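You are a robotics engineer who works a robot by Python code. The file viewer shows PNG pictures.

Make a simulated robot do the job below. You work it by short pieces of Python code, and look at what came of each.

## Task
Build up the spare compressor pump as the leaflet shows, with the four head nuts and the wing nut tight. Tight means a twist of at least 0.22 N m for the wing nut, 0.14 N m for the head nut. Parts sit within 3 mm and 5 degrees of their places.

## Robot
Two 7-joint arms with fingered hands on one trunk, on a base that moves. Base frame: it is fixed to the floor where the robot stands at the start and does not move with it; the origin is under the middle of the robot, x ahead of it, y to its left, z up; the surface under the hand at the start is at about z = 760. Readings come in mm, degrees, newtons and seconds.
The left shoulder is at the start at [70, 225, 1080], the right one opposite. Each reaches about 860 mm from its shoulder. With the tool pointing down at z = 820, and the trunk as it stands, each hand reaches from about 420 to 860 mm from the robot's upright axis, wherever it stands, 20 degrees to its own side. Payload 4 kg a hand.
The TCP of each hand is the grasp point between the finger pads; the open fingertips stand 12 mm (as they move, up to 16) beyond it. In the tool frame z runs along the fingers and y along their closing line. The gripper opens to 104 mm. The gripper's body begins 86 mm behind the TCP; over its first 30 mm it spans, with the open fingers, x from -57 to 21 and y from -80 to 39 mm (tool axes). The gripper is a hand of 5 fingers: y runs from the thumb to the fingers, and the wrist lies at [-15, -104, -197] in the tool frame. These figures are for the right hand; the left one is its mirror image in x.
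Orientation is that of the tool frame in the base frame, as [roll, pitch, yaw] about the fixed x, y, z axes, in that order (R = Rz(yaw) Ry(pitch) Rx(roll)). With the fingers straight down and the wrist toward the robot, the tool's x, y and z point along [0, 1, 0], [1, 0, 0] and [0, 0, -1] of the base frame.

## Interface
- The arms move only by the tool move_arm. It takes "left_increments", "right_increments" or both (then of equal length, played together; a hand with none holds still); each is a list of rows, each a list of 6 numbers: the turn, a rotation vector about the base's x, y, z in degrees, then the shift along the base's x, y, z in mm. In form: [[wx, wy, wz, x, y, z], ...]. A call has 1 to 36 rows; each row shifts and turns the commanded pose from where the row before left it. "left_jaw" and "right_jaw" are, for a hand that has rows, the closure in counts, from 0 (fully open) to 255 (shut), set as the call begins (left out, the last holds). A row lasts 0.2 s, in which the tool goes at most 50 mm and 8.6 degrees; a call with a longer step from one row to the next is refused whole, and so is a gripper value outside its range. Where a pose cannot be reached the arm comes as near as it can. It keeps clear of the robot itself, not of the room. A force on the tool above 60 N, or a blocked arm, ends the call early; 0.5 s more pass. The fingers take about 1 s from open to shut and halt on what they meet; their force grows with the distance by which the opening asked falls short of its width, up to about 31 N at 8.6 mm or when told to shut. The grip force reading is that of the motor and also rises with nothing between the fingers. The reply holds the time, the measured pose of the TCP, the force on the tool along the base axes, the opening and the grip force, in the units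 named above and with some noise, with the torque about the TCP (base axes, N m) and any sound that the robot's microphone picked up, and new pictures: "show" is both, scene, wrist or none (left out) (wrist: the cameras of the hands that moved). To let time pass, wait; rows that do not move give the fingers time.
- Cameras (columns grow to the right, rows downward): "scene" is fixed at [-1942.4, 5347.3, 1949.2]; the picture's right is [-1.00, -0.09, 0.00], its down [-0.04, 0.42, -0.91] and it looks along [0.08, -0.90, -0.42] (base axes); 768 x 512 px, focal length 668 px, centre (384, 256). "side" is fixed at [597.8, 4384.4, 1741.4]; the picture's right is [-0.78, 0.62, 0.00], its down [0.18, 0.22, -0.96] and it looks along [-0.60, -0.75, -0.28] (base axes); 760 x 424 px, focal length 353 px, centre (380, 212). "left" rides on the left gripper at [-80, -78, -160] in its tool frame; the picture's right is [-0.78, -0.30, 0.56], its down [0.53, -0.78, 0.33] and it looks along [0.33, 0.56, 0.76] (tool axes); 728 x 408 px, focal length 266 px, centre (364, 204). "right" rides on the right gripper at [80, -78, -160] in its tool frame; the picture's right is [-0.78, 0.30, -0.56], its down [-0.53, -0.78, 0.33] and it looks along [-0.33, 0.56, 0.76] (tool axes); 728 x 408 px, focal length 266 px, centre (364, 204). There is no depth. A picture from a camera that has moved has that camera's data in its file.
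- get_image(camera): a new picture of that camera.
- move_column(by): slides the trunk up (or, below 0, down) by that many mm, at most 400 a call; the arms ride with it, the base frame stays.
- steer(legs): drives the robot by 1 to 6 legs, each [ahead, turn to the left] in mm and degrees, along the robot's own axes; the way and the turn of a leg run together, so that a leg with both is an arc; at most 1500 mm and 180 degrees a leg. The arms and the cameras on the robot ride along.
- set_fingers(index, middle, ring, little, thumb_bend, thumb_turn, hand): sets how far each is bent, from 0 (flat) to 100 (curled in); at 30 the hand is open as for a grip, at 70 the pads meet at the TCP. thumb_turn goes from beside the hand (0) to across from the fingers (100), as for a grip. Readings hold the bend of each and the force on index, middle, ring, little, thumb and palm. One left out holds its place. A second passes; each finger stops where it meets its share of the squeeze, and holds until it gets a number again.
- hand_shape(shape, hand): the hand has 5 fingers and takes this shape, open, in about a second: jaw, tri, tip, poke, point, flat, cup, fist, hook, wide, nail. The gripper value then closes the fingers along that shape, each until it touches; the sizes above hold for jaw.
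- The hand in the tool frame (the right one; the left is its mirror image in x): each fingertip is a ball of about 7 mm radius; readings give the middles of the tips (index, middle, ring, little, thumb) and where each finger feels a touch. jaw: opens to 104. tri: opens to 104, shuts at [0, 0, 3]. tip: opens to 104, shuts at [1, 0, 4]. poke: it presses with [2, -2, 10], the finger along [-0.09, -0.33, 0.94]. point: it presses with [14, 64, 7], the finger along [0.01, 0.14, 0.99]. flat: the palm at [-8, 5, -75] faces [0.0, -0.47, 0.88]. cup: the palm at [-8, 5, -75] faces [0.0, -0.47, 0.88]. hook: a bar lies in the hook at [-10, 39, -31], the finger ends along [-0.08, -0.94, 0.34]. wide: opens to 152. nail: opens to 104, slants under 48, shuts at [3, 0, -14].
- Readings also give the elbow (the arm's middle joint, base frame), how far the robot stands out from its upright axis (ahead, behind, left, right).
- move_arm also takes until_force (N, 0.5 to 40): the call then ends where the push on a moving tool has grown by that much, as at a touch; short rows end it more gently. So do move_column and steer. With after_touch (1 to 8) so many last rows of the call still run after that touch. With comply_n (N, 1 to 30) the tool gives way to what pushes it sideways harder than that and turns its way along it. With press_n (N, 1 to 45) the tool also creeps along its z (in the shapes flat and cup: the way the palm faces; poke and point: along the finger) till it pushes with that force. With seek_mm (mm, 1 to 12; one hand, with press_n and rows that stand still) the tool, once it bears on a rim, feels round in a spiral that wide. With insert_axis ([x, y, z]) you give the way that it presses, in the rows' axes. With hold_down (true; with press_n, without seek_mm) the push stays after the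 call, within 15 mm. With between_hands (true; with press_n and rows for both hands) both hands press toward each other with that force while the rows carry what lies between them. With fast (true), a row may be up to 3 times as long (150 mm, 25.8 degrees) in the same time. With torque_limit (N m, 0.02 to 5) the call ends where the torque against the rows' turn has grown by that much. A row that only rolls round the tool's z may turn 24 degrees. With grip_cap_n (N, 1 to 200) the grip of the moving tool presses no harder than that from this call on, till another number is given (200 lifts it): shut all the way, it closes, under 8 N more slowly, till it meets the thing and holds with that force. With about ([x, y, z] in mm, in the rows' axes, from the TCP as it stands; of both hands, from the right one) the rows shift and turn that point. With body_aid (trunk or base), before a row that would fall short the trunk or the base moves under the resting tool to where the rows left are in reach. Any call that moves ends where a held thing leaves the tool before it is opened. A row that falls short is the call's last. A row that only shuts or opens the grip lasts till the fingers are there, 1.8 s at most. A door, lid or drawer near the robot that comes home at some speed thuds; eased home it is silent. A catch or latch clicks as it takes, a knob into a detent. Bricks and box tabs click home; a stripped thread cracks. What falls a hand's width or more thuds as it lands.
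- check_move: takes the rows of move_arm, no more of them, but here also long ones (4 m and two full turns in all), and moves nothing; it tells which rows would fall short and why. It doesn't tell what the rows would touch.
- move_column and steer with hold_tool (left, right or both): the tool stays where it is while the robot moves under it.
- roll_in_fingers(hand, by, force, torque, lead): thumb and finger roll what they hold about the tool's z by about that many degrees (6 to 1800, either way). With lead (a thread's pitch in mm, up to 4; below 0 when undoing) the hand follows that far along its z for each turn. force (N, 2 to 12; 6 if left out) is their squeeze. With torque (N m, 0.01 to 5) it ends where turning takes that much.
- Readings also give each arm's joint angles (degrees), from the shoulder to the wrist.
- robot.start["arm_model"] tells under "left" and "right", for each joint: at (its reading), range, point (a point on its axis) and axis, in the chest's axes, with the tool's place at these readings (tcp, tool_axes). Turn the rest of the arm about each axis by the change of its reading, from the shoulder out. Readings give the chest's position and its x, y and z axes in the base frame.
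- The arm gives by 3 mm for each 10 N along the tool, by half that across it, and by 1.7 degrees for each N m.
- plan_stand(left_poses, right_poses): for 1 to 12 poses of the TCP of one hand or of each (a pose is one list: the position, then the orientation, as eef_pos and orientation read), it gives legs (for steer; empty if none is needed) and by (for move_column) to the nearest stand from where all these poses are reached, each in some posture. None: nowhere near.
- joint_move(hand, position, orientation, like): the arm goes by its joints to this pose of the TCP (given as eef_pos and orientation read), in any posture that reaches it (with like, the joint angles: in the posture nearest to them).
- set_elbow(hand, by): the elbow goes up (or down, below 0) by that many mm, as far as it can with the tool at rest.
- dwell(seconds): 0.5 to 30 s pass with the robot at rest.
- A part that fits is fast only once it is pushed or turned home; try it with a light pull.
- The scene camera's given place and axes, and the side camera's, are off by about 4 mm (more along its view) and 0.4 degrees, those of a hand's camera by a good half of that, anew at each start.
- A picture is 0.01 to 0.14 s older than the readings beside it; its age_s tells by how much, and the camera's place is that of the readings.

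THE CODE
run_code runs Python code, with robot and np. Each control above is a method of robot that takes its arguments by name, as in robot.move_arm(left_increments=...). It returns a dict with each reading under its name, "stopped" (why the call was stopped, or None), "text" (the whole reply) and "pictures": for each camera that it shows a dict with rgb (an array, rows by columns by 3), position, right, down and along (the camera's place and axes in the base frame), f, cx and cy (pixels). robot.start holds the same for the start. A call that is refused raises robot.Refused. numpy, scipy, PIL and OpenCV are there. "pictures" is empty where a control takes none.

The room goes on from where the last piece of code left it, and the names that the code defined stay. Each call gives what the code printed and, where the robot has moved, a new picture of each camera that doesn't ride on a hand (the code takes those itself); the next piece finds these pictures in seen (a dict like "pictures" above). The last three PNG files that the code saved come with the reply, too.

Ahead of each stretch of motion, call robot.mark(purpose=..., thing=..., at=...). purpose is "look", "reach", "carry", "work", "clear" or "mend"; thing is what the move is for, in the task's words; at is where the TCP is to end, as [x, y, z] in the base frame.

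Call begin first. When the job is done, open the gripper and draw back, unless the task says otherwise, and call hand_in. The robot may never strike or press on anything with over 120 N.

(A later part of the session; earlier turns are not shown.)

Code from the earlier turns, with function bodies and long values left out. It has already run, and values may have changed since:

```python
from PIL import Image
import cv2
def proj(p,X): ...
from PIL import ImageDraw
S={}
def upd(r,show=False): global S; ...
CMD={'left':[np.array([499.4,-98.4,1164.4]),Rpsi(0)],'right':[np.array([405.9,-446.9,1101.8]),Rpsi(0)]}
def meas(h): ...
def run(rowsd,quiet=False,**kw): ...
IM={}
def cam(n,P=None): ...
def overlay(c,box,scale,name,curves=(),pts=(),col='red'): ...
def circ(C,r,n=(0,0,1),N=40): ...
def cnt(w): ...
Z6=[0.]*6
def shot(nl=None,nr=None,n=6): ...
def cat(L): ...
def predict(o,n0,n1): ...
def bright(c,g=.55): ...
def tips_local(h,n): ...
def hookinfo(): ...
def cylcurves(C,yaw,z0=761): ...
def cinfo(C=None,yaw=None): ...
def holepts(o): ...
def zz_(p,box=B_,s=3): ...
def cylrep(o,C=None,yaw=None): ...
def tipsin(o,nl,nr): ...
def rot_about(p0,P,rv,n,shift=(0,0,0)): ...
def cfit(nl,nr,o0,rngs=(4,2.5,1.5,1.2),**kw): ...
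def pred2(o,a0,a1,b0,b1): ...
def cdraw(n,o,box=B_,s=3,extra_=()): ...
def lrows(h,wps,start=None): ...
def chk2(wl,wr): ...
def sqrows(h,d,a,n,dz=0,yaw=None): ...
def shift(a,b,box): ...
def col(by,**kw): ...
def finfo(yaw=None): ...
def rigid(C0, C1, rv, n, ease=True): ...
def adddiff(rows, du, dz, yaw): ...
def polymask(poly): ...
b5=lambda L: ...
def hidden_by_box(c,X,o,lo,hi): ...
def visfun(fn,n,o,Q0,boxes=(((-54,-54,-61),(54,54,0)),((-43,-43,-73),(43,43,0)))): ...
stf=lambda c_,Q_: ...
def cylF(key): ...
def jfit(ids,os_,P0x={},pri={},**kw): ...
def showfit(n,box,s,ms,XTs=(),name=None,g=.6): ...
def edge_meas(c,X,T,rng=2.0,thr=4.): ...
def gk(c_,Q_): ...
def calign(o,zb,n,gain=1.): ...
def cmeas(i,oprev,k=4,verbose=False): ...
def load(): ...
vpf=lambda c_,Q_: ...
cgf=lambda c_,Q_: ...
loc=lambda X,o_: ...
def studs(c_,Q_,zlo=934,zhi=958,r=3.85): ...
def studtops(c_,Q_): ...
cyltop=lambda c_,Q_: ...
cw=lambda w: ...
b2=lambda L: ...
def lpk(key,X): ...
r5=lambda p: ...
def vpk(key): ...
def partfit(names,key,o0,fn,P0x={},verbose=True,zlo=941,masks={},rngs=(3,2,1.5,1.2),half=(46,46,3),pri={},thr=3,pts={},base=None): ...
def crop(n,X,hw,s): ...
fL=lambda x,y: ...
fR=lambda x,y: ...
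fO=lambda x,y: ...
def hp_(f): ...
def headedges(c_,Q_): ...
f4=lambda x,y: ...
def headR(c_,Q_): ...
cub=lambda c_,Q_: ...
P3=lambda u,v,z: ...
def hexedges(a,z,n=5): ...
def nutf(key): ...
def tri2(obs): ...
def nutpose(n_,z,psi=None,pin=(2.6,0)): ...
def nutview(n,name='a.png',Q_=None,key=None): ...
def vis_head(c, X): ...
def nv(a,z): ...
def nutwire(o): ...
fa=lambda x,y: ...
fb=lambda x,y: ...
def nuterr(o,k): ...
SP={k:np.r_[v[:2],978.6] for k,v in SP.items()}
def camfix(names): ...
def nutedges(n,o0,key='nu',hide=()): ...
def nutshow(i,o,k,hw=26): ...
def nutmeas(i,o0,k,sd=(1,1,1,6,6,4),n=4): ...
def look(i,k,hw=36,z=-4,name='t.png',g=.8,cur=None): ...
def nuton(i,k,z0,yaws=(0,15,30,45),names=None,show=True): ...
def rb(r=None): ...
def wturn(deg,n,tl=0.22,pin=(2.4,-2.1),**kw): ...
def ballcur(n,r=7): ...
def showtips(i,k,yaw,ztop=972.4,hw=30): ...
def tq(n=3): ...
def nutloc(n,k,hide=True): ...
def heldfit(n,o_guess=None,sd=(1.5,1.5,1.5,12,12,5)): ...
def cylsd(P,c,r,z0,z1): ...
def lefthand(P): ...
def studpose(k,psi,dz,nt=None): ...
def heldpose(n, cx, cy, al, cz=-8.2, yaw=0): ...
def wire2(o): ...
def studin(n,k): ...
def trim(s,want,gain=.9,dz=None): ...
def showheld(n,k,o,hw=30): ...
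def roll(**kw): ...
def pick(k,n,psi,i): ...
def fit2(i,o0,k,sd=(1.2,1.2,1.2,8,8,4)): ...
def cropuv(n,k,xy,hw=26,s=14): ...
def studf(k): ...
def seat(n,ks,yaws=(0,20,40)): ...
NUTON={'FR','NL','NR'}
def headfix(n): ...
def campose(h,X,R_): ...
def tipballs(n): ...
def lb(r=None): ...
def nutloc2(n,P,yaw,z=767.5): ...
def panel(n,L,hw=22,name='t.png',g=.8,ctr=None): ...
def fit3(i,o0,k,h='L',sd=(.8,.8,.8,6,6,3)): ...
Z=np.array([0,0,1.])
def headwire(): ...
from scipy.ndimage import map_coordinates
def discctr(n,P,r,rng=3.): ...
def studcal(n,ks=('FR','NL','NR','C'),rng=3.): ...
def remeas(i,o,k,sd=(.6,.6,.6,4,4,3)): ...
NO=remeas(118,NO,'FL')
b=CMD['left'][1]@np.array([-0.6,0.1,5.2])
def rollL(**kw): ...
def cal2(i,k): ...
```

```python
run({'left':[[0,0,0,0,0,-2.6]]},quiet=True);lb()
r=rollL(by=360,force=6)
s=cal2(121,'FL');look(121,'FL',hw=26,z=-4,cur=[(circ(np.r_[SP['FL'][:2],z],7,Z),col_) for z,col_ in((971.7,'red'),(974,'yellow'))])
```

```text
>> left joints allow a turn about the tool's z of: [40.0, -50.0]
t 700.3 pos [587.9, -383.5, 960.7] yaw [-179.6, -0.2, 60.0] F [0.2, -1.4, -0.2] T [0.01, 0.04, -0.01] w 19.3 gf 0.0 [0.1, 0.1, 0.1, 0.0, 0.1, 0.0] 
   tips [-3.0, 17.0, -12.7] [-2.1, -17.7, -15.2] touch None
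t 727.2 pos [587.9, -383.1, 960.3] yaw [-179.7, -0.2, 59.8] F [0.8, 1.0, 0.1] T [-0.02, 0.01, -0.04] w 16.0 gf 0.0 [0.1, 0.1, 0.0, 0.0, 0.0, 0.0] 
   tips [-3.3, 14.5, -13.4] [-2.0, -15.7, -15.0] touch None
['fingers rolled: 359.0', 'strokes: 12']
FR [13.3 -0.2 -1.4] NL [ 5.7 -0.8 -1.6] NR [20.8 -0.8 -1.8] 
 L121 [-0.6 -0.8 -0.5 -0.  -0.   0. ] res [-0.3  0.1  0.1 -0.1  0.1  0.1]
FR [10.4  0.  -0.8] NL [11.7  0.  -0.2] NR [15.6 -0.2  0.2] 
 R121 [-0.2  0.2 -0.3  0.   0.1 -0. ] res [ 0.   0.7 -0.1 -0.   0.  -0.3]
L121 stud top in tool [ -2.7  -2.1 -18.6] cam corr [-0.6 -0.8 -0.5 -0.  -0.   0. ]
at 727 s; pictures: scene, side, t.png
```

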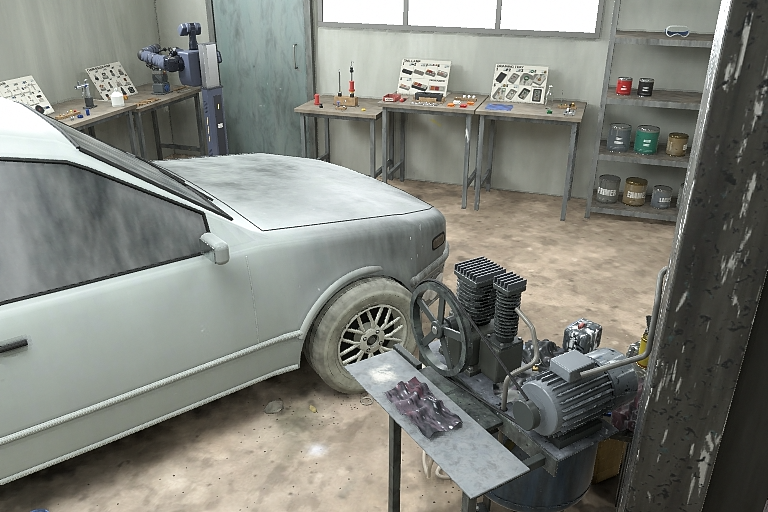

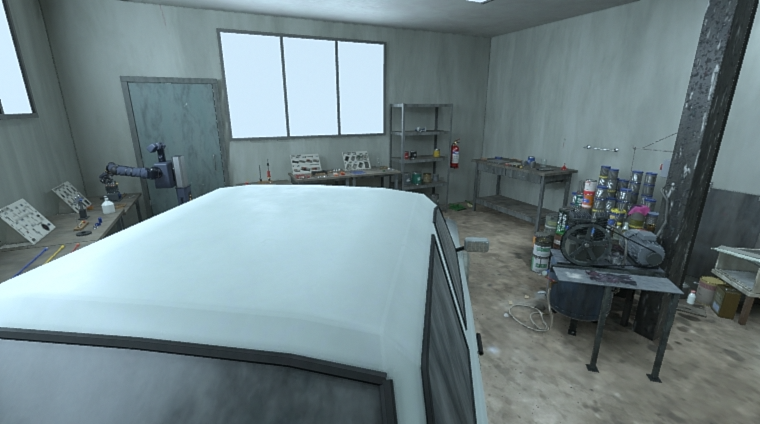

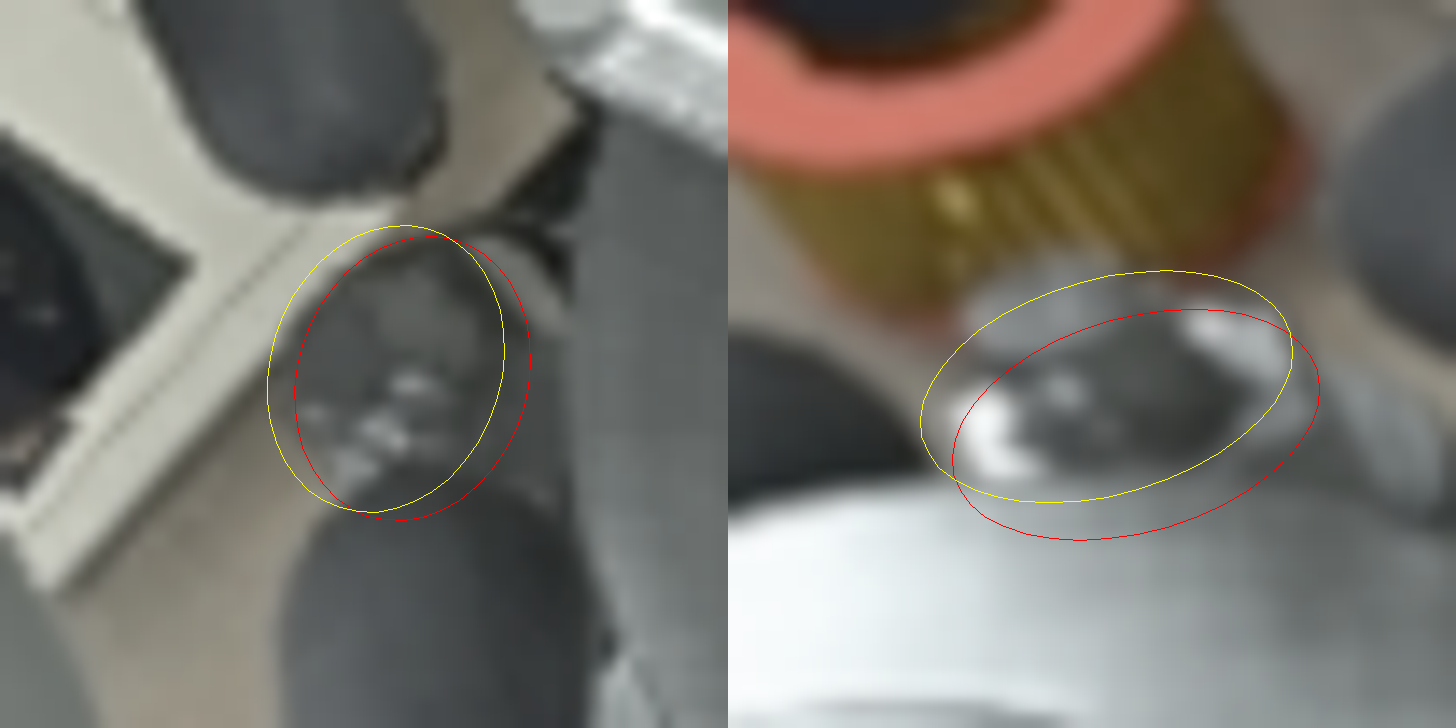

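```python
def nutscore(names,o,hide=()):
    sc=0;cnt_=0
    for n in names:
        c=cam(n);X,T=nutedges(n,o,hide=hide)(c,{'nu':o});keep=vis_head(c,X)
        # hidden by own stud
        d=X-c['position'];ax=o[:2]-c['position'][:2];t=(d[:,:2]@ax)/(d[:,:2]**2).sum(1);Pn=c['position']+t[:,None]*d
        keep&=~((np.linalg.norm(Pn[:,:2]-o[:2],axis=1)<4.2)&(t<1)&(Pn[:,2]<979.5))
        X,T=X[keep],T[keep];U=proj(c,X);D=proj(c,X+T*.1)-U;D/=np.linalg.norm(D,axis=1)[:,None];N_=np.c_[-D[:,1],D[:,0]]
        g=c['rgb'].astype(float).mean(2);f=lambda U:map_coordinates(g,[U[:,1]-.5,U[:,0]-.5],order=1,mode='nearest')
        sc+=np.minimum(np.abs(f(U+N_*.7)-f(U-N_*.7)),30).sum();cnt_+=len(X)
    return sc/max(cnt_,1)
def nutsearch(names,k):
    best=max(((nutscore(names,np.r_[SP[k][:2],z,0,0,y]),z,y) for z in np.arange(970.6,974.5,.3) for y in range(0,60,3)))
    print(k,np.round(best,1));return np.r_[SP[k][:2],best[1],0,0,best[2]]
IM['R113']['d']=IM['R116']['d'].copy();studcal('R113',ks=('FR','NL','NR','FL'))
W_=Image.new('RGB',(1500,1000));NY={}
for j,k in enumerate(('FR','NL','NR')):
    o=nutsearch(['R113'],k);nutsearch(['L121'],k);o=nutsearch(['R113','L121','L116'],k);NY[k]=o
    for a_,n in enumerate(('R113','L121')):
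        c=cam(n);u,v=proj(c,o[:3]).astype(int);hw=25 if k=='FR' else 31
        overlay(bright(c,1.),(u-hw,v-hw,u+hw,v+hw),500//(2*hw),'t.png',nutwire(o)[:1]+nutwire(o)[1:2]);W_.paste(Image.open('t.png'),(500*j,500*a_))
W_.save('t.png')
```

```text
FR [9.6 2.  0. ] NL [9.5 3.  0.4] NR [12.   3.  -0.6] FL [9.9 2.8 2.2] 
 R113 [-0.2  0.8  0.1  0.1 -0.2 -0.1] res [-0.1  0.4  0.3 -0.2  0.1  0.2 -0.6 -1.4]
FR [ 24.8 970.9  24. ]
FR [ 15.7 971.2  21. ]
FR [ 18.  970.9  21. ]
NL [ 24.9 972.4  45. ]
NL [ 23.2 974.2  39. ]
NL [ 22.1 971.8  39. ]
NR [ 24.3 970.6  21. ]
NR [ 21.8 970.6  24. ]
NR [ 21.7 970.6  24. ]
at 727 s; pictures: t.png
```

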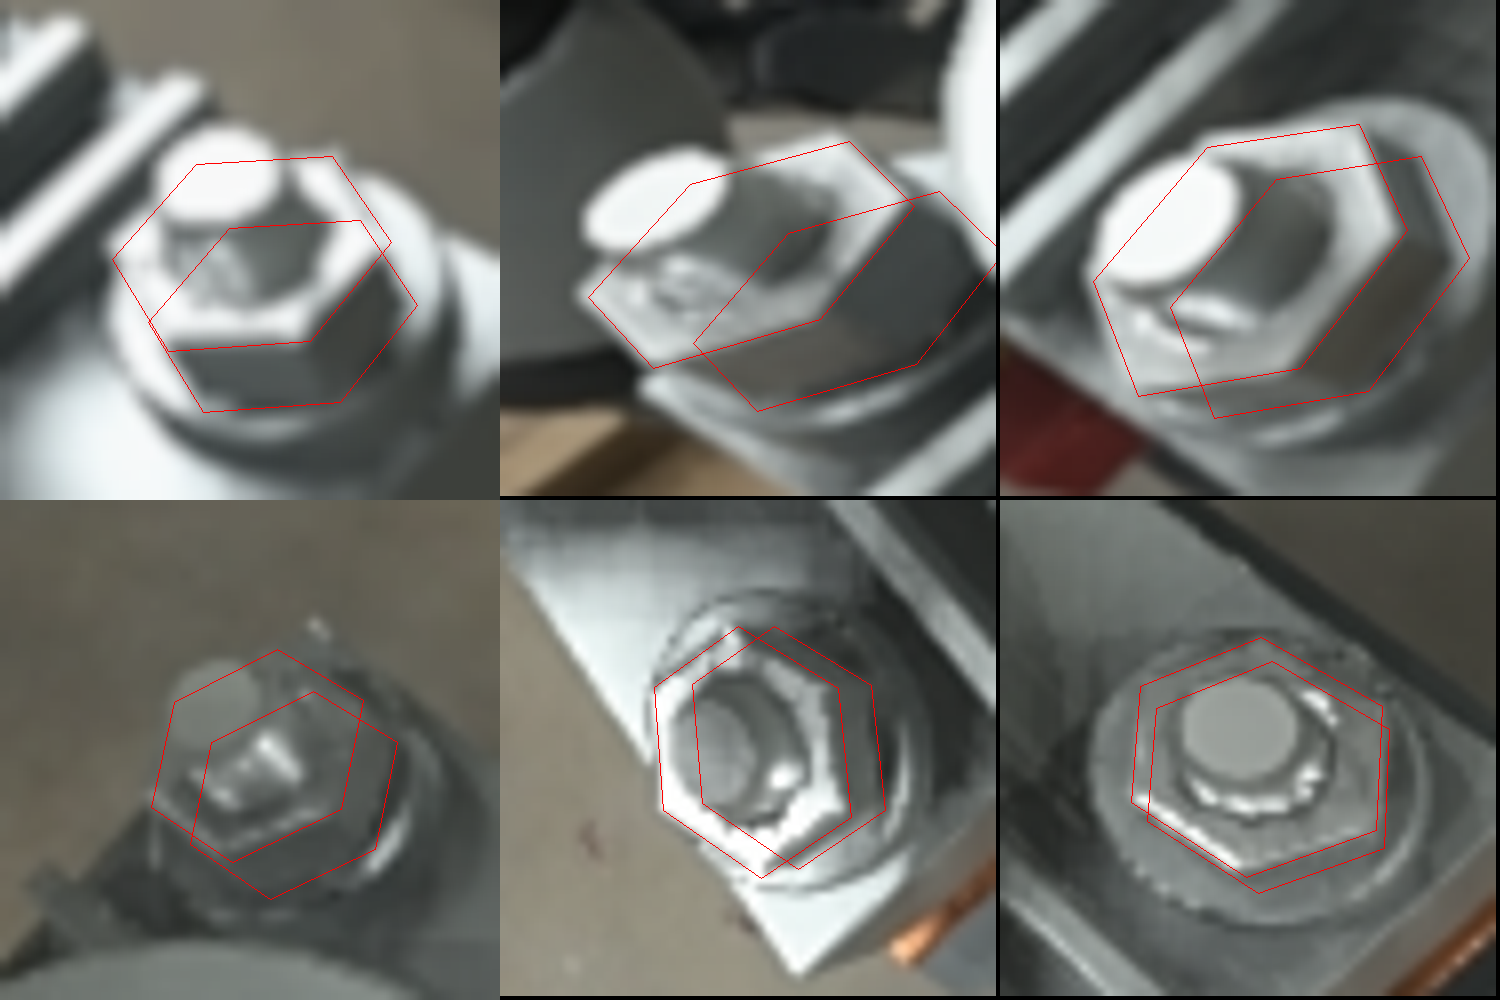

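```python
studcal('R113',ks=('FR','NL','NR','FL'));studcal('R113',ks=('FR','NL','NR','FL'),rng=1.6)
def nutsearch(names,k):
    best=max(((nutscore(names,np.r_[SP[k][:2],z,0,0,y]),z,y) for z in np.arange(969.7,974.5,.2) for y in range(0,60,3)))
    print(k,names,np.round(best,1));return np.r_[SP[k][:2],best[1],0,0,best[2]]
W_=Image.new('RGB',(1500,1000))
for j,k in enumerate(('FR','NL','NR')):
    o=nutsearch(['R113'],k);nutsearch(['R121'],k);NY[k]=o
    for a_ in (0,1):
        c=cam('R113');u,v=proj(c,o[:3]).astype(int);hw=25 if k=='FR' else 31
        overlay(bright(c,1.2),(u-hw,v-hw,u+hw,v+hw),500//(2*hw),'t.png',[] if a_ else nutwire(o)[:2]+[(circ(np.r_[SP[k][:2],965.9],9,Z),'cyan'),(circ(SP[k],3.1,Z),'cyan')]);W_.paste(Image.open('t.png'),(500*j,500*a_))
W_.save('t.png');nutsearch(['R121','L121'],'FL')
```

```text
FR [ 9.8  0.  -0.4] NL [11.   1.4 -0.6] NR [12.6  0.4  0. ] FL [10.1  0.6  1.4] 
 R113 [-0.3  0.6  0.6  0.1 -0.1  0.1] res [-0.   0.6 -0.   0.4  0.1 -0.3 -0.1 -1.3]
FR [ 9.9 -0.  -0.6] NL [11.3  0.6  1.6] NR [13.  -0.   0.2] FL [10.1  0.6 -0.6] 
 R113 [-0.5  0.9  0.   0.3  0.1  0.1] res [ 0.1  0.4 -0.2 -1.3  0.2 -0.1 -0.5  0.6]
FR ['R113'] [ 24.3 970.9  24. ]
FR ['R121'] [ 26.9 970.9  18. ]
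NL ['R113'] [ 24.  972.7  42. ]
NL ['R121'] [ 24.5 973.1  42. ]
NR ['R113'] [ 23.5 971.5  21. ]
NR ['R121'] [ 19.3 972.1  24. ]
FL ['R121', 'L121'] [ 17.3 972.5  18. ]
at 727 s; pictures: t.png
```

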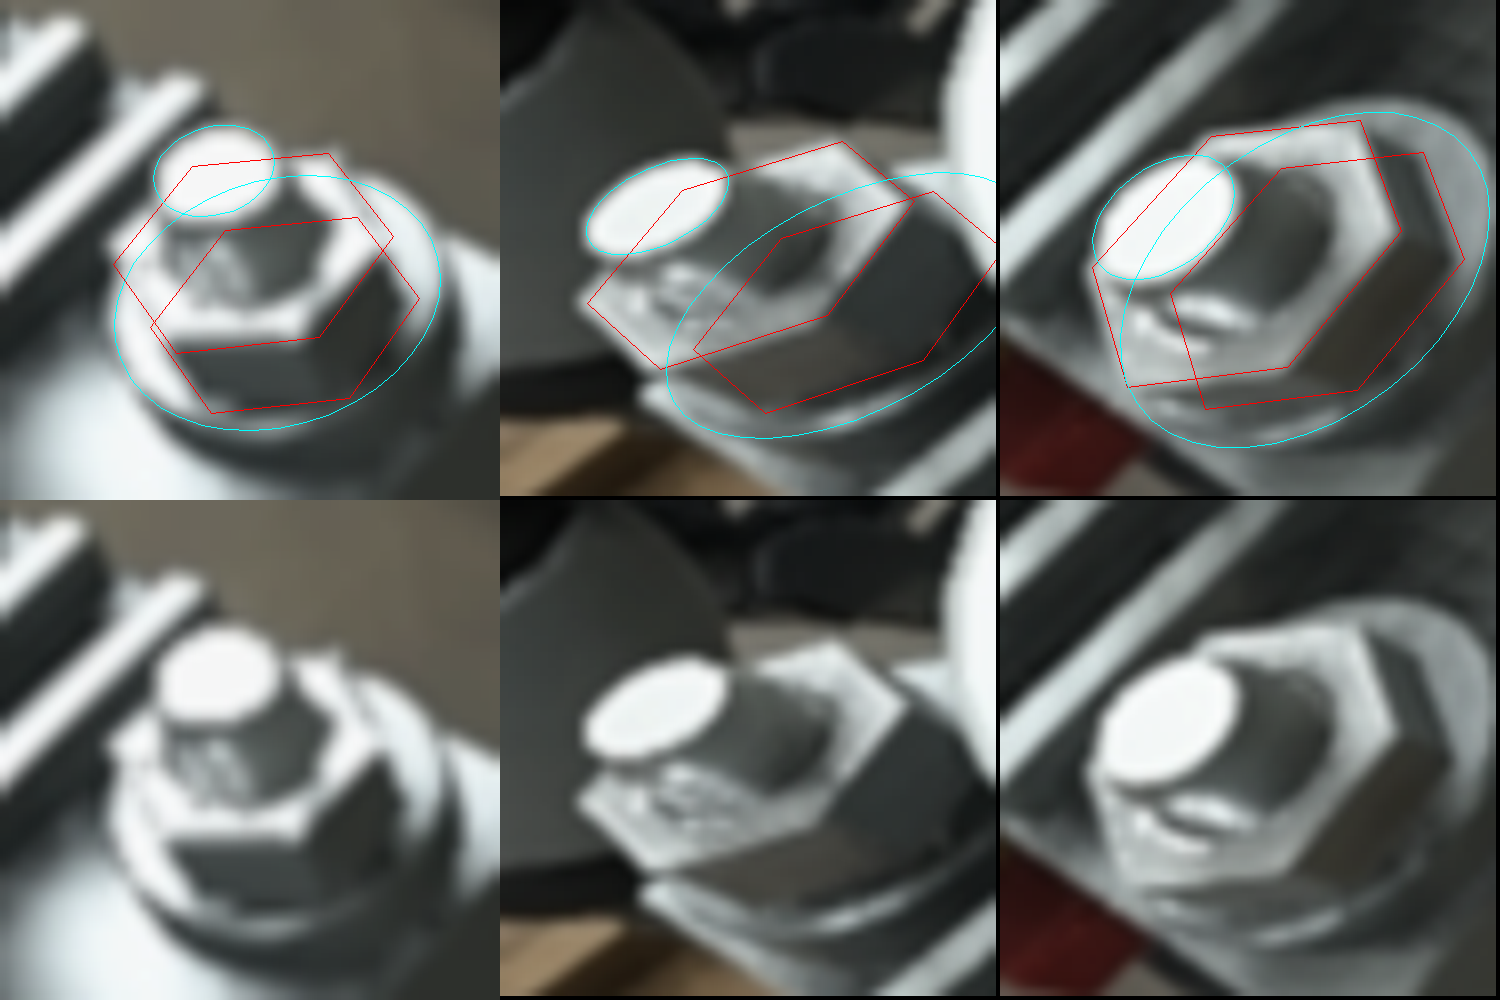

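```python
L_=[]
for n in IM:
    c=cam(n);P=np.array([404.6,-422.7,764]);z_=(P-c['position'])@c['along']
    if z_>0:
        a=proj(c,P)
        if 10<a[0]<718 and 10<a[1]<398: L_.append((round(z_),n,a.round().tolist()))
print(sorted(L_)[:25])
W_=Image.new('RGB',(1500,1000))
for j,(z_,n,a) in enumerate([q for q in sorted(L_) if q[1] in('L61','L60','R85','R86','R87','R95','R97','R105','R89','R78','L119','L116','R66','R65','R64')][:6]):
    u,v=map(int,a);W_.paste(Image.fromarray(bright(cam(n),.9)['rgb']).crop((u-31,v-31,u+31,v+31)).resize((496,496),Image.LANCZOS),(500*(j%3),500*(j//3)));ImageDraw.Draw(W_).text((500*(j%3)+4,500*(j//3)+4),n,fill='red')
W_.save('t.png')
```

```text
[(136, 'R65', [159.0, 168.0]), (136, 'R86', [116.0, 128.0]), (144, 'R64', [160.0, 175.0]), (146, 'R85', [116.0, 141.0]), (146, 'R87', [120.0, 139.0]), (175, 'R63', [169.0, 200.0]), (221, 'R77', [87.0, 380.0]), (224, 'L121', [663.0, 368.0]), (224, 'R83', [91.0, 379.0]), (225, 'L119', [662.0, 366.0]), (226, 'L120', [661.0, 367.0]), (226, 'R71', [92.0, 379.0]), (226, 'R75', [91.0, 380.0]), (226, 'R78', [92.0, 382.0]), (227, 'R74', [93.0, 382.0]), (228, 'R72', [93.0, 379.0]), (228, 'R81', [94.0, 380.0]), (229, 'R82', [101.0, 394.0]), (230, 'R28', [704.0, 17.0]), (232, 'L118', [658.0, 364.0]), (232, 'R70', [96.0, 379.0]), (234, 'R69', [96.0, 378.0]), (235, 'L117', [658.0, 363.0]), (237, 'L116', [657.0, 363.0]), (237, 'R68', [98.0, 377.0])]
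at 727 s; pictures: t.png
```

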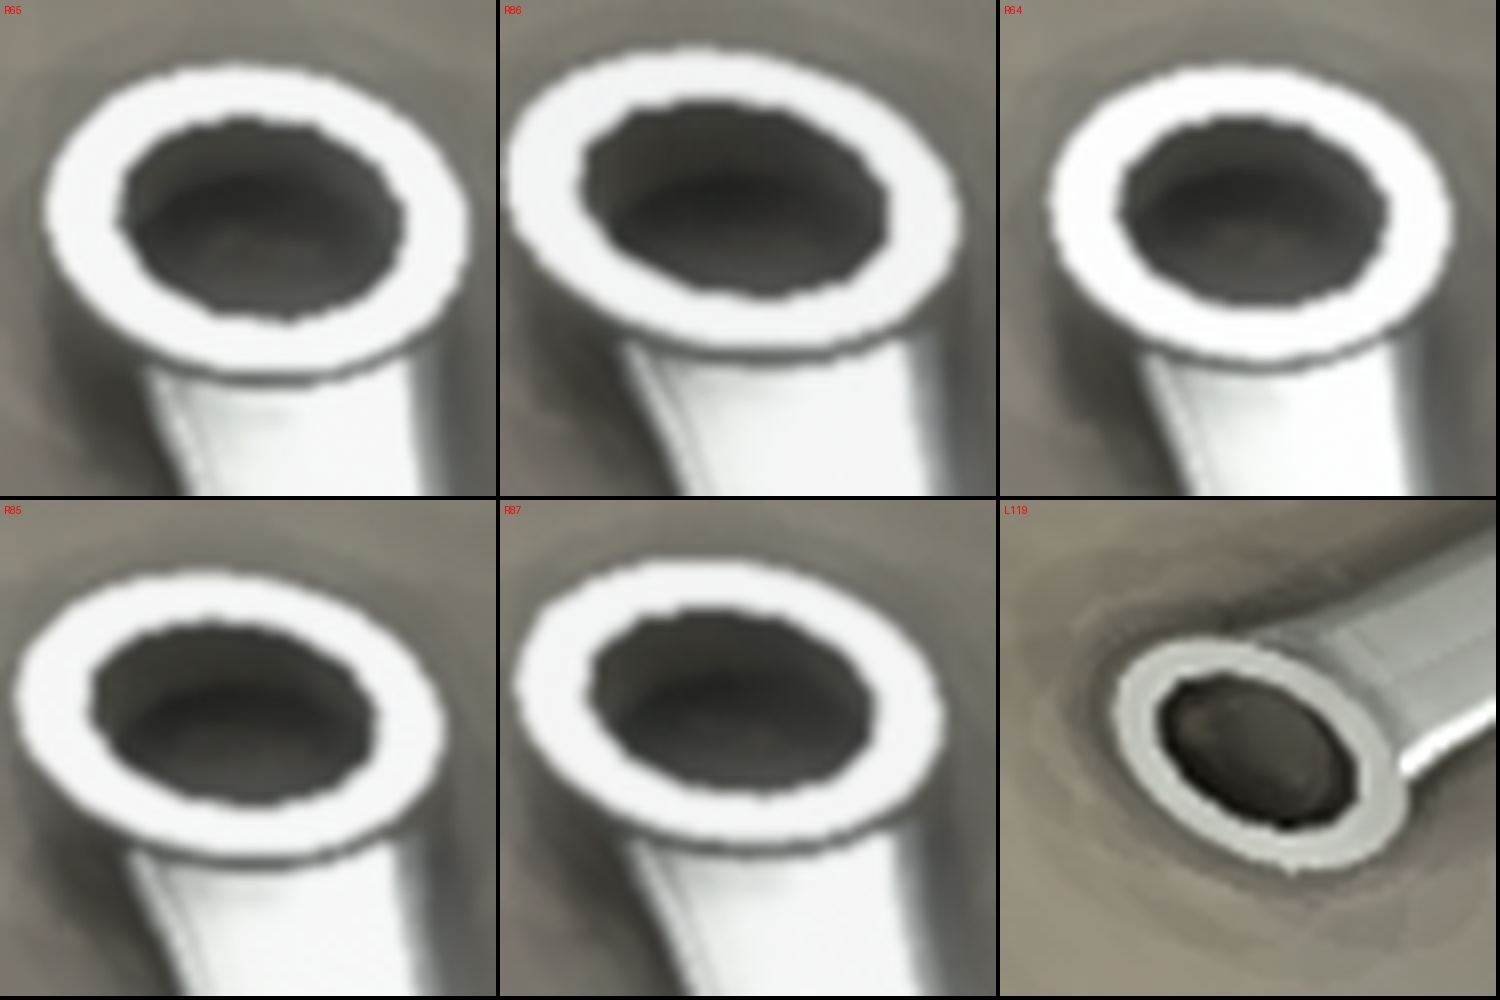

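```python
def rect(n,ctr,ang,z,ur,vr,s):
    c=cam(n);a=np.radians(ang);e=np.array([np.cos(a),np.sin(a)]);f=np.array([-e[1],e[0]])
    U,V=np.meshgrid(np.arange(ur[0],ur[1],1/s),np.arange(vr[1],vr[0],-1/s))
    P=np.concatenate([np.array(ctr)+U[...,None]*e+V[...,None]*f,np.full(U.shape+(1,),z)],-1);uv=proj(c,P)-.5
    I=Image.fromarray(cv2.remap(c['rgb'],uv[...,0].astype(np.float32),uv[...,1].astype(np.float32),cv2.INTER_CUBIC));d=ImageDraw.Draw(I)
    for x in range(int(np.ceil(ur[0]/10))*10,int(ur[1]),10): X_=(x-ur[0])*s;d.line([X_,0,X_,6],fill='yellow');d.text((X_+2,6),str(x),fill='yellow')
    for y in range(int(np.ceil(vr[0]/5))*5,int(vr[1]),5): Y_=(vr[1]-y)*s;d.line([0,Y_,6,Y_],fill='yellow');d.text((8,Y_-5),str(y),fill='yellow')
    d.text((I.width-40,4),n,fill='red');return I
L_=[]
for n in IM:
    c=cam(n);P=np.array([352,-565,764]);z_=(P-c['position'])@c['along']
    if z_>0:
        a=proj(c,P)
        if 10<a[0]<718 and 10<a[1]<398: L_.append((round(z_),n,a.round().tolist()))
print(sorted(L_)[:12])
ns=['R65','R85','R63','L61','L78']
W_=Image.new('RGB',(1520,320*len(ns)))
for j,n in enumerate(ns): W_.paste(rect(n,(404.6,-422.7),249.7,767,(-15,175),(-20,20),8),(0,320*j))
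W_.save('t.png')
```

```text
[(241, 'L61', [709.0, 339.0]), (270, 'L60', [688.0, 343.0]), (285, 'L59', [678.0, 339.0]), (301, 'R41', [606.0, 91.0]), (322, 'R40', [594.0, 81.0]), (384, 'R39', [566.0, 61.0]), (390, 'R38', [563.0, 61.0]), (392, 'R104', [387.0, 355.0]), (394, 'R103', [387.0, 354.0]), (395, 'R102', [386.0, 354.0]), (397, 'R37', [559.0, 64.0]), (401, 'L88', [604.0, 268.0])]
at 727 s; pictures: t.png
```

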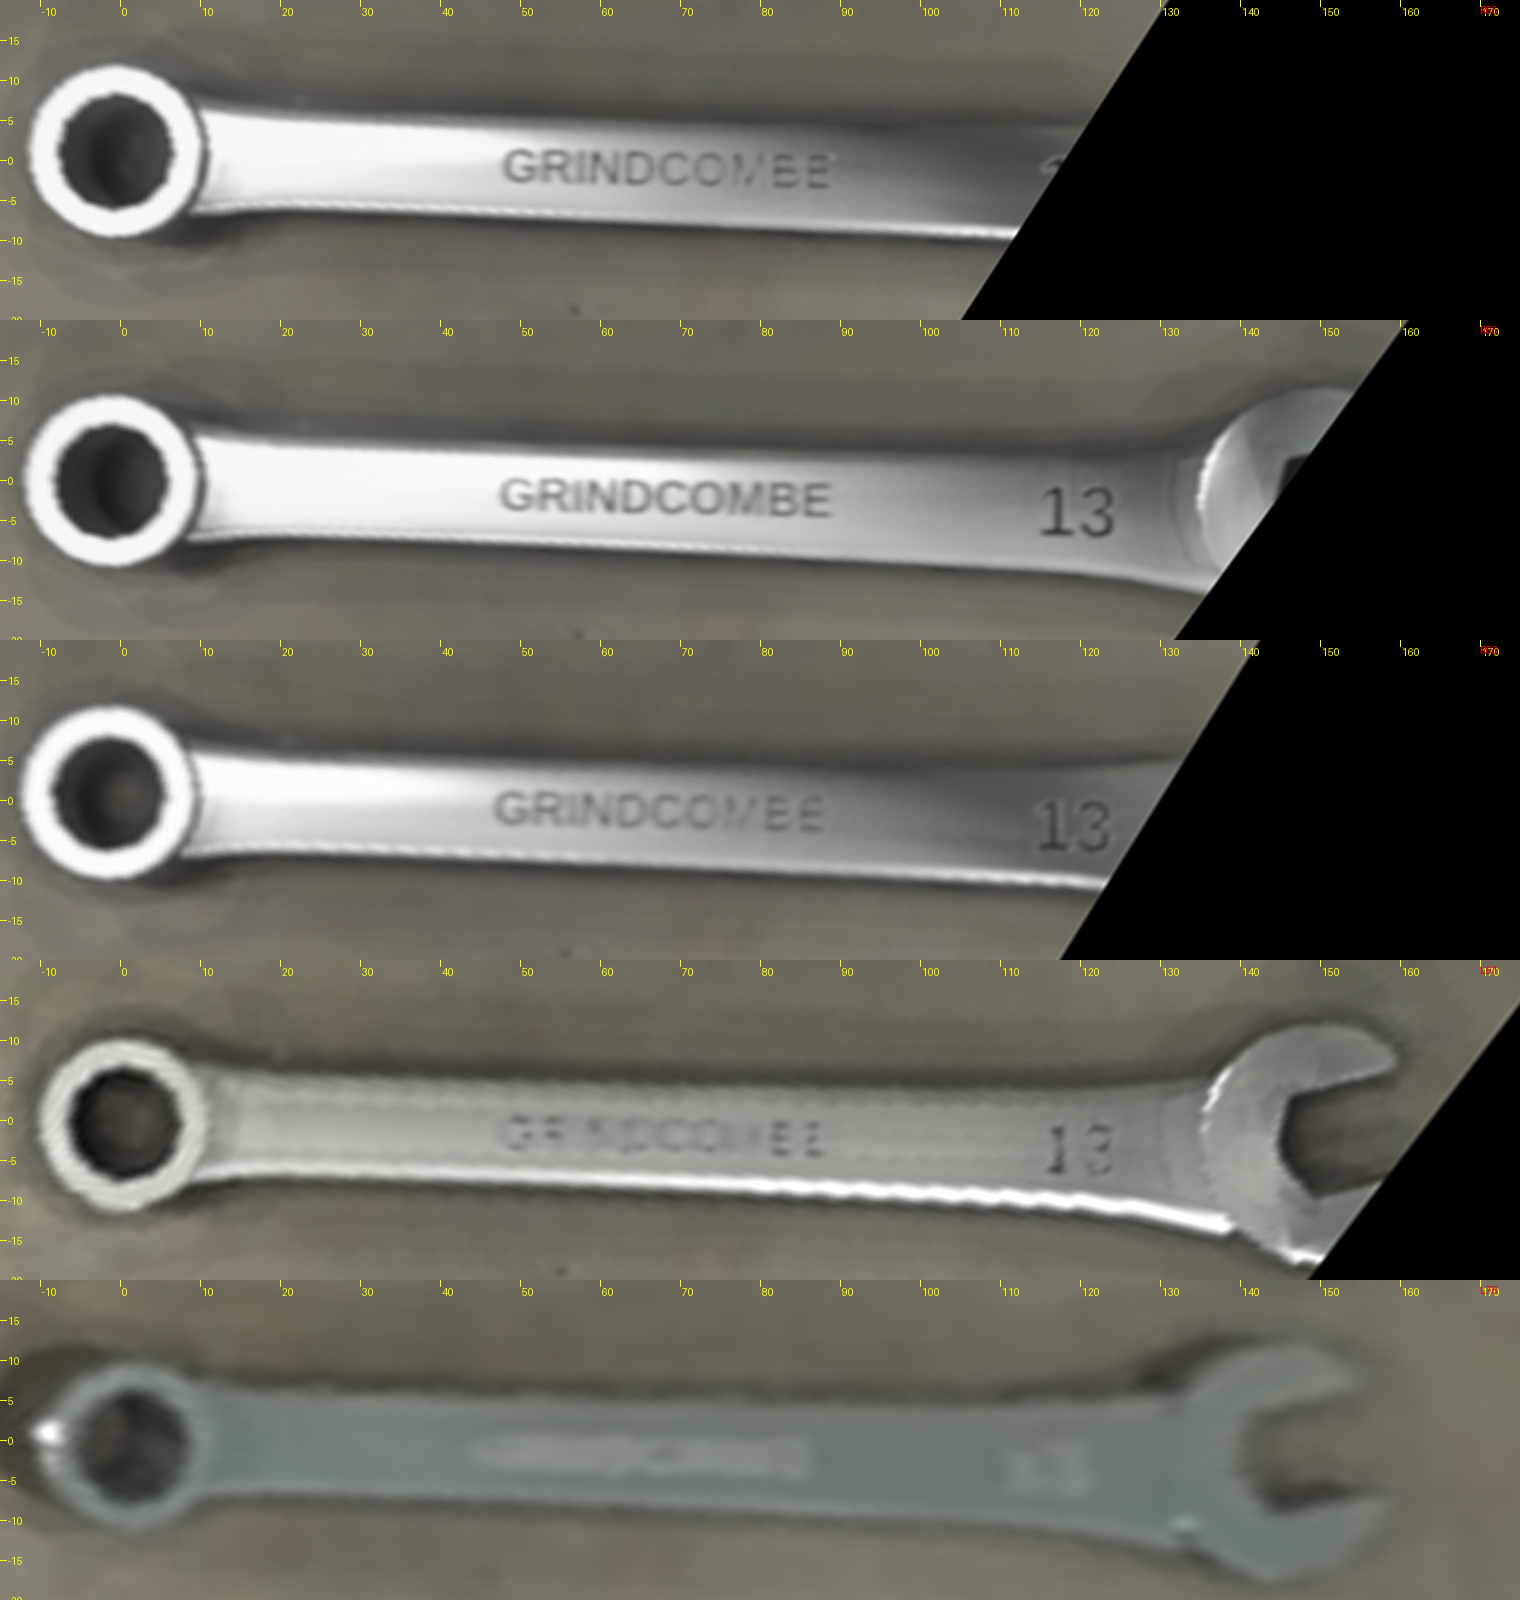

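```python
robot.mark(purpose='work',thing='head nut 4',at=[587.5,-383.5,958])
p,R_=CMD['left'];P=p+R_@[-2.7,-1.7,0]
run({'left':rot_about(p,P,[0,0,-11],2,shift=(0,0,-1.3))},quiet=True);lb()
run({'left':[Z6]*7},left_jaw=255,grip_cap_n=5,press_n=7,quiet=True);lb()
s=cal2(122,'FL');look(122,'FL',hw=26,z=-6)
```

```text
>> left joints allow a turn about the tool's z of: [30.0, -60.0]
t 728.0 pos [587.4, -384.5, 957.4] yaw [-179.6, -0.3, 48.7] F [-0.1, 0.2, -0.6] T [0.0, -0.01, 0.02] w 19.1 gf 0.0 [0.0, 0.0, 0.0, 0.1, 0.1, 0.0] 
   tips [-3.2, 17.3, -14.0] [-3.0, -16.7, -14.7] touch None
  >> left_mean force: [0.19, 0.37, 7.38] | right_mean force: [-0.06, -0.19, 0.02] | left joints allow a turn about the tool's z of: [30.0, -60.0]
t 730.7 pos [587.5, -385.3, 958.3] yaw [180.0, 0.1, 48.7] F [-1.9, 1.2, 8.6] T [0.0, 0.09, 0.05] w 7.7 gf 4.6 [0.0, 0.0, 0.0, 0.1, 0.0, 0.0] 
   tips [-3.6, 10.4, -14.5] [-2.0, -12.8, -16.0] touch None
FR [ 8.9  0.6 -0.6] NL [10.2  1.6 -1. ] NR [19.   0.2 -1.2] 
 L122 [ 0.1 -0.8  0.3  0.   0.  -0.2] res [-0.1  0.1 -0.4 -0.2  0.5  0.1]
FR [10.2 -0.2  0.6] NL [13. -1.  1.] NR [16.3 -0.8  1.8] 
 R122 [ 0.5  0.4 -0.3  0.   0.  -0. ] res [-0.   0.3 -0.1  0.1  0.  -0.3]
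L122 stud top in tool [ -1.5  -2.1 -19.4] cam corr [ 0.1 -0.8  0.3  0.   0.  -0.2]
at 737 s; pictures: scene, side, t.png
```

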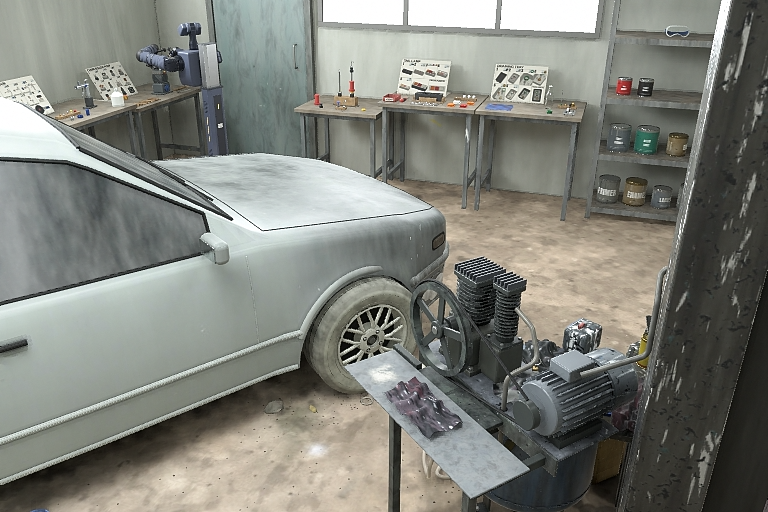

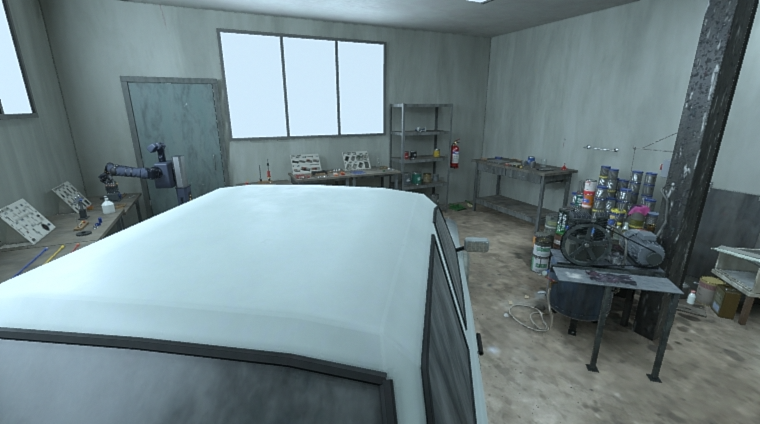

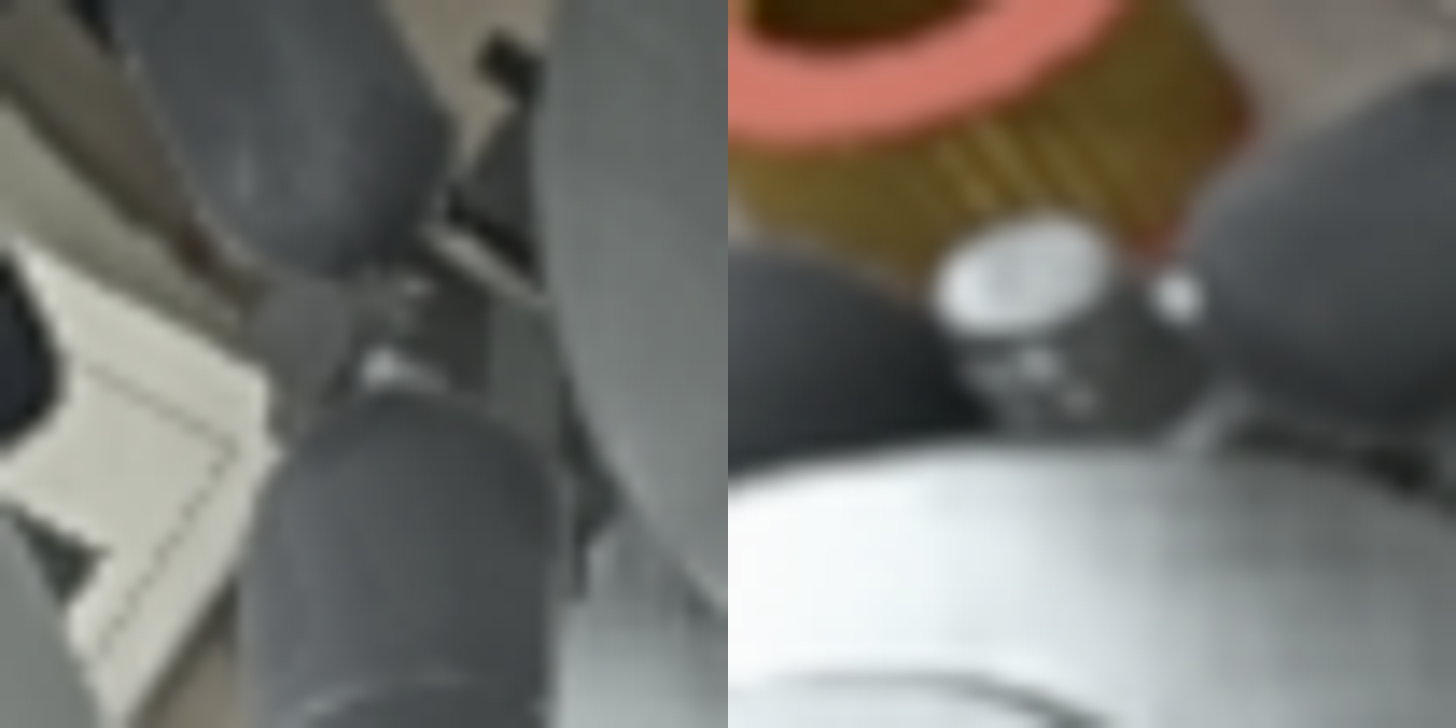

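```python
for i in range(3):
    upd(robot.dwell(seconds=0.5));lb();print(S['left_mean force'],S['left_bend'])
```

```text
t 740.7 pos [587.5, -385.4, 958.7] yaw [179.9, 0.1, 48.7] F [-1.7, 0.0, 9.8] T [0.0, 0.03, 0.0] w 7.8 gf 5.0 [0.0, 0.0, 0.1, 0.0, 0.0, 0.0] 
   tips [-3.6, 10.4, -14.5] [-2.0, -12.8, -16.0] touch None
[-0.49, -0.13, 8.09] [75.0, 100.0, 100.0, 100.0, 50.0, 100.0]
t 741.4 pos [587.5, -385.3, 958.7] yaw [179.9, 0.1, 48.7] F [0.2, -1.9, 6.1] T [-0.02, 0.0, 0.0] w 7.6 gf 5.1 [2.0, 0.1, 0.0, 0.1, 1.4, 0.1] 
   tips [-3.6, 10.4, -14.5] [-2.0, -12.8, -16.0] touch [[0.0, 5.0, -8.7], None, None, None, [1.6, -8.7, -9.0]]
[-0.32, -0.42, 7.87] [75.0, 100.0, 100.0, 100.0, 50.0, 100.0]
t 742.2 pos [587.6, -385.4, 958.7] yaw [179.9, 0.1, 48.7] F [-0.6, 0.4, 8.2] T [0.06, 0.06, 0.01] w 7.6 gf 5.0 [2.0, 0.1, 0.0, 0.1, 1.5, 0.1] 
   tips [-3.6, 10.4, -14.5] [-2.0, -12.8, -16.0] touch [[0.6, 4.6, -9.6], None, None, None, [1.3, -8.5, -8.6]]
[-0.31, -0.32, 7.61] [75.0, 100.0, 100.0, 100.0, 50.0, 100.0]
at 742 s; pictures: scene, side
```

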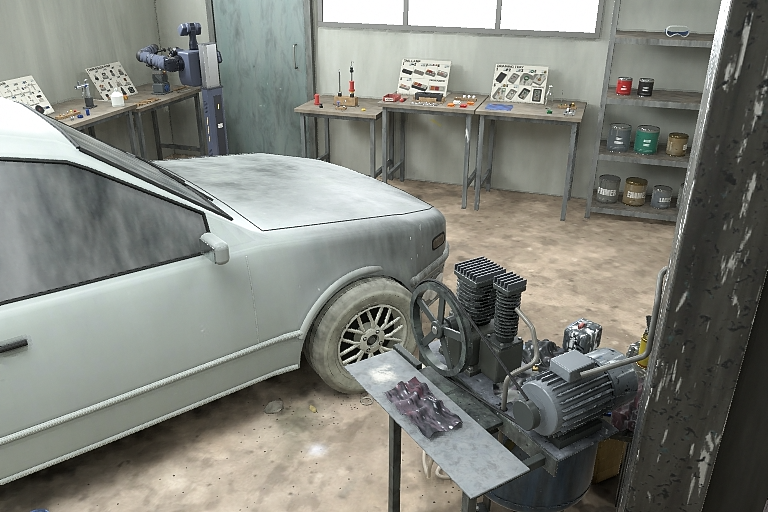

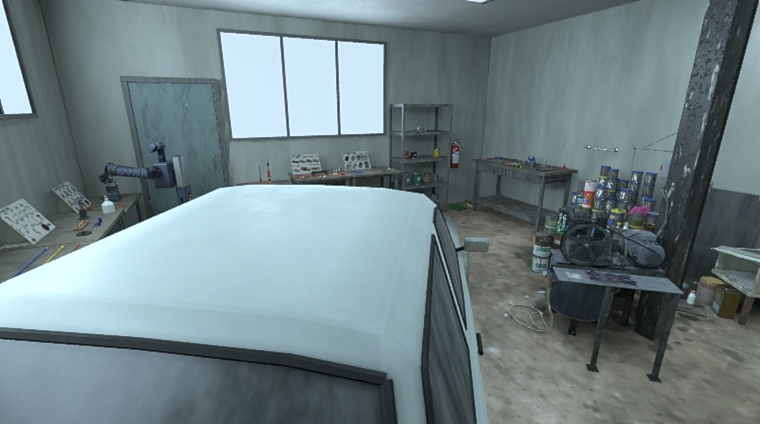

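```python
run({'left':[Z6]*14},grip_cap_n=24,press_n=14,quiet=True);lb()
def wturnL(deg,n,tl=0.25,pin=(-1.8,-1.8),**kw):
    p,R_=CMD['left'];P=p+R_@[pin[0],pin[1],0]
    r=run({'left':rot_about(p,P,[0,0,-deg],n)},quiet=True,torque_limit=tl,**kw);lb();return r
def tqL(n=3):
    L=[S['left_torque'][2]]
    for i in range(n): upd(robot.dwell(seconds=0.5));L.append(S['left_torque'][2])
    print('   Tz',L,'mean %.3f'%np.mean(L),'w',S['left_grip_width'],S['left_finger forces'],S['left_mean force']);return np.mean(L)
if S['left_grip_width']>5:
  for k in range(3):
    r=wturnL(7,4,tl=0.3,press_n=14);t_=tqL(2)
    if r['stopped'] or S['left_grip_width']<4.5 or t_>0.2: break
```

```text
>> left_mean force: [0.6, -1.58, 13.62] | left_touch: [[-2.6, 2.7, -9.5], -, -, -, [-2.1, -7.9, -7.9]] | right_mean force: [0.15, 0.12, 0.2] | left joints allow a turn about the tool's z of: [30.0, -60.0]
t 749.0 pos [587.2, -384.4, 960.6] yaw [179.7, 0.2, 48.8] F [1.2, -2.1, 14.8] T [0.0, 0.06, 0.04] w 5.9 gf 24.5 [31.0, 0.0, 0.0, 0.1, 22.0, 0.1] 
   tips [-4.2, 6.7, -14.8] [-3.4, -10.8, -16.2] touch [[-2.6, 2.7, -9.5], None, None, None, [-2.1, -7.9, -7.9]]
  >> left_touch: [[-3.0, 3.2, -9.7], -, -, -, [-0.1, -7.9, -7.9]] | left joints allow a turn about the tool's z of: [20.0, -70.0]
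t 750.0 pos [587.3, -384.6, 960.7] yaw [179.6, 0.3, 42.0] F [0.8, -1.7, 13.3] T [0.01, 0.13, 0.06] w 5.9 gf 24.4 [31.1, 0.0, 0.0, 0.0, 22.3, 0.0] 
   tips [-4.2, 6.7, -14.8] [-3.4, -10.8, -16.2] touch [[-3.0, 3.2, -9.7], None, None, None, [-0.1, -7.9, -7.9]]
   Tz [0.06, 0.09, 0.1] mean 0.083 w 5.9 [31.1, 0.0, 0.0, 0.0, 22.3, 0.0] [1.65, -1.71, 13.83]
  >> left_touch: [[-3.2, 3.3, -9.0], -, -, -, [-0.1, -8.0, -8.1]] | left joints allow a turn about the tool's z of: [10.0, -70.0]
t 752.3 pos [587.6, -384.7, 960.7] yaw [179.8, 0.2, 34.8] F [1.1, 0.1, 15.6] T [0.03, 0.05, 0.11] w 5.9 gf 24.1 [29.7, 0.1, 0.0, 0.0, 22.6, 0.0] 
   tips [-4.2, 6.7, -14.8] [-4.1, -11.2, -16.3] touch [[-3.2, 3.3, -9.0], None, None, None, [-0.1, -8.0, -8.1]]
   Tz [0.11, 0.07, 0.06] mean 0.080 w 5.9 [29.8, 0.1, 0.1, 0.1, 22.7, 0.0] [0.19, 0.79, 14.28]
  >> left_touch: [[-3.5, 3.4, -10.0], -, -, -, [-0.3, -7.7, -7.9]] | left joints allow a turn about the tool's z of: [10.0, -80.0]
t 754.5 pos [587.8, -385.5, 961.0] yaw [179.9, 0.0, 28.0] F [0.0, 0.4, 12.5] T [0.02, 0.1, 0.12] w 5.4 gf 24.1 [26.1, 0.0, 0.1, 0.0, 22.8, 0.0] 
   tips [-4.2, 6.7, -14.8] [-4.1, -11.2, -16.3] touch [[-3.5, 3.4, -10.0], None, None, None, [-0.3, -7.7, -7.9]]
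   Tz [0.12, 0.13, 0.12] mean 0.123 w 5.4 [26.1, 0.0, 0.0, 0.0, 22.7, 0.0] [0.31, 0.13, 13.54]
at 756 s; pictures: scene, side
```

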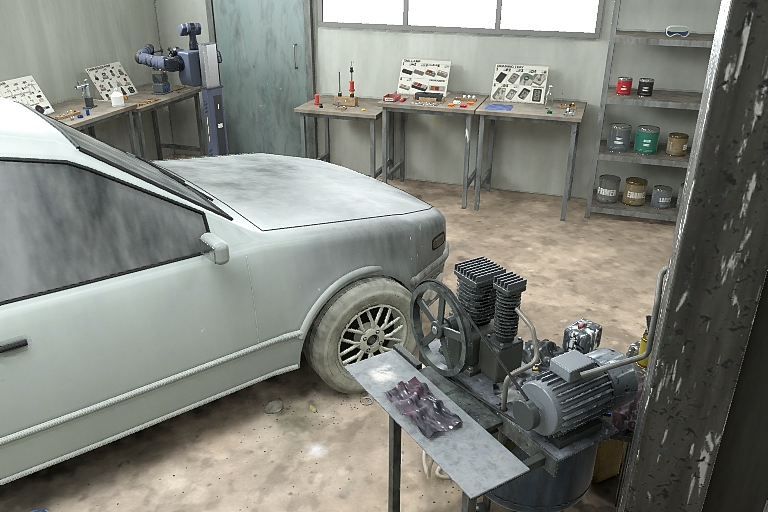

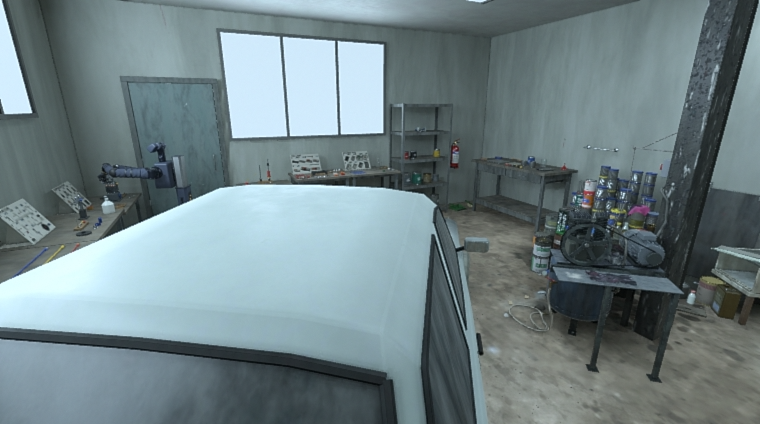

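```python
shot('L123','R123',4);IM['R123']['d']=IM['R122']['d'].copy();IM['L123']['d']=np.array([0,-1.,0,0,0,0])
studcal('L123',ks=('FR','NL','NR'),rng=4);studcal('R123',ks=('FR','NL','NR'));s=studin('L123','FL')
W_=Image.new('RGB',(1456,1456))
for a_,i in enumerate((121,123)):
  for j,h in enumerate('LR'):
    c=cam(h+str(i));u,v=proj(c,SP['FL']+[0,0,-6]).astype(int);hw=22
    overlay(bright(c,.6),(u-hw,v-hw,u+hw,v+hw),16,'t.png',[(w_,'red') for w_ in nutwire(np.r_[SP['FL'][:2],972.4,0,0,18])[:1]]);W_.paste(Image.open('t.png'),(728*j,728*a_))
W_.save('t.png')
```

```text
FR [ 6.  -1.2 -0.2] NL [14.5 -1.4 -0.2] NR [16.5 -1.8 -0.4] 
 L123 [-0.6 -1.  -0.5  0.  -0.  -0.1] res [-0.   0.  -0.1 -0.1  0.3  0.1]
FR [10.4  1.  -2. ] NL [13.9  1.  -2.2] NR [16.8  1.2 -2.2] 
 R123 [-0.4  0.7 -0.9 -0.   0.  -0. ] res [-0.   0.2 -0.   0.   0.  -0.2]
L123 stud top in tool [ -1.9  -2.  -17.9] cam corr [-0.6 -1.  -0.5  0.  -0.  -0.1]
at 756 s; pictures: t.png
```

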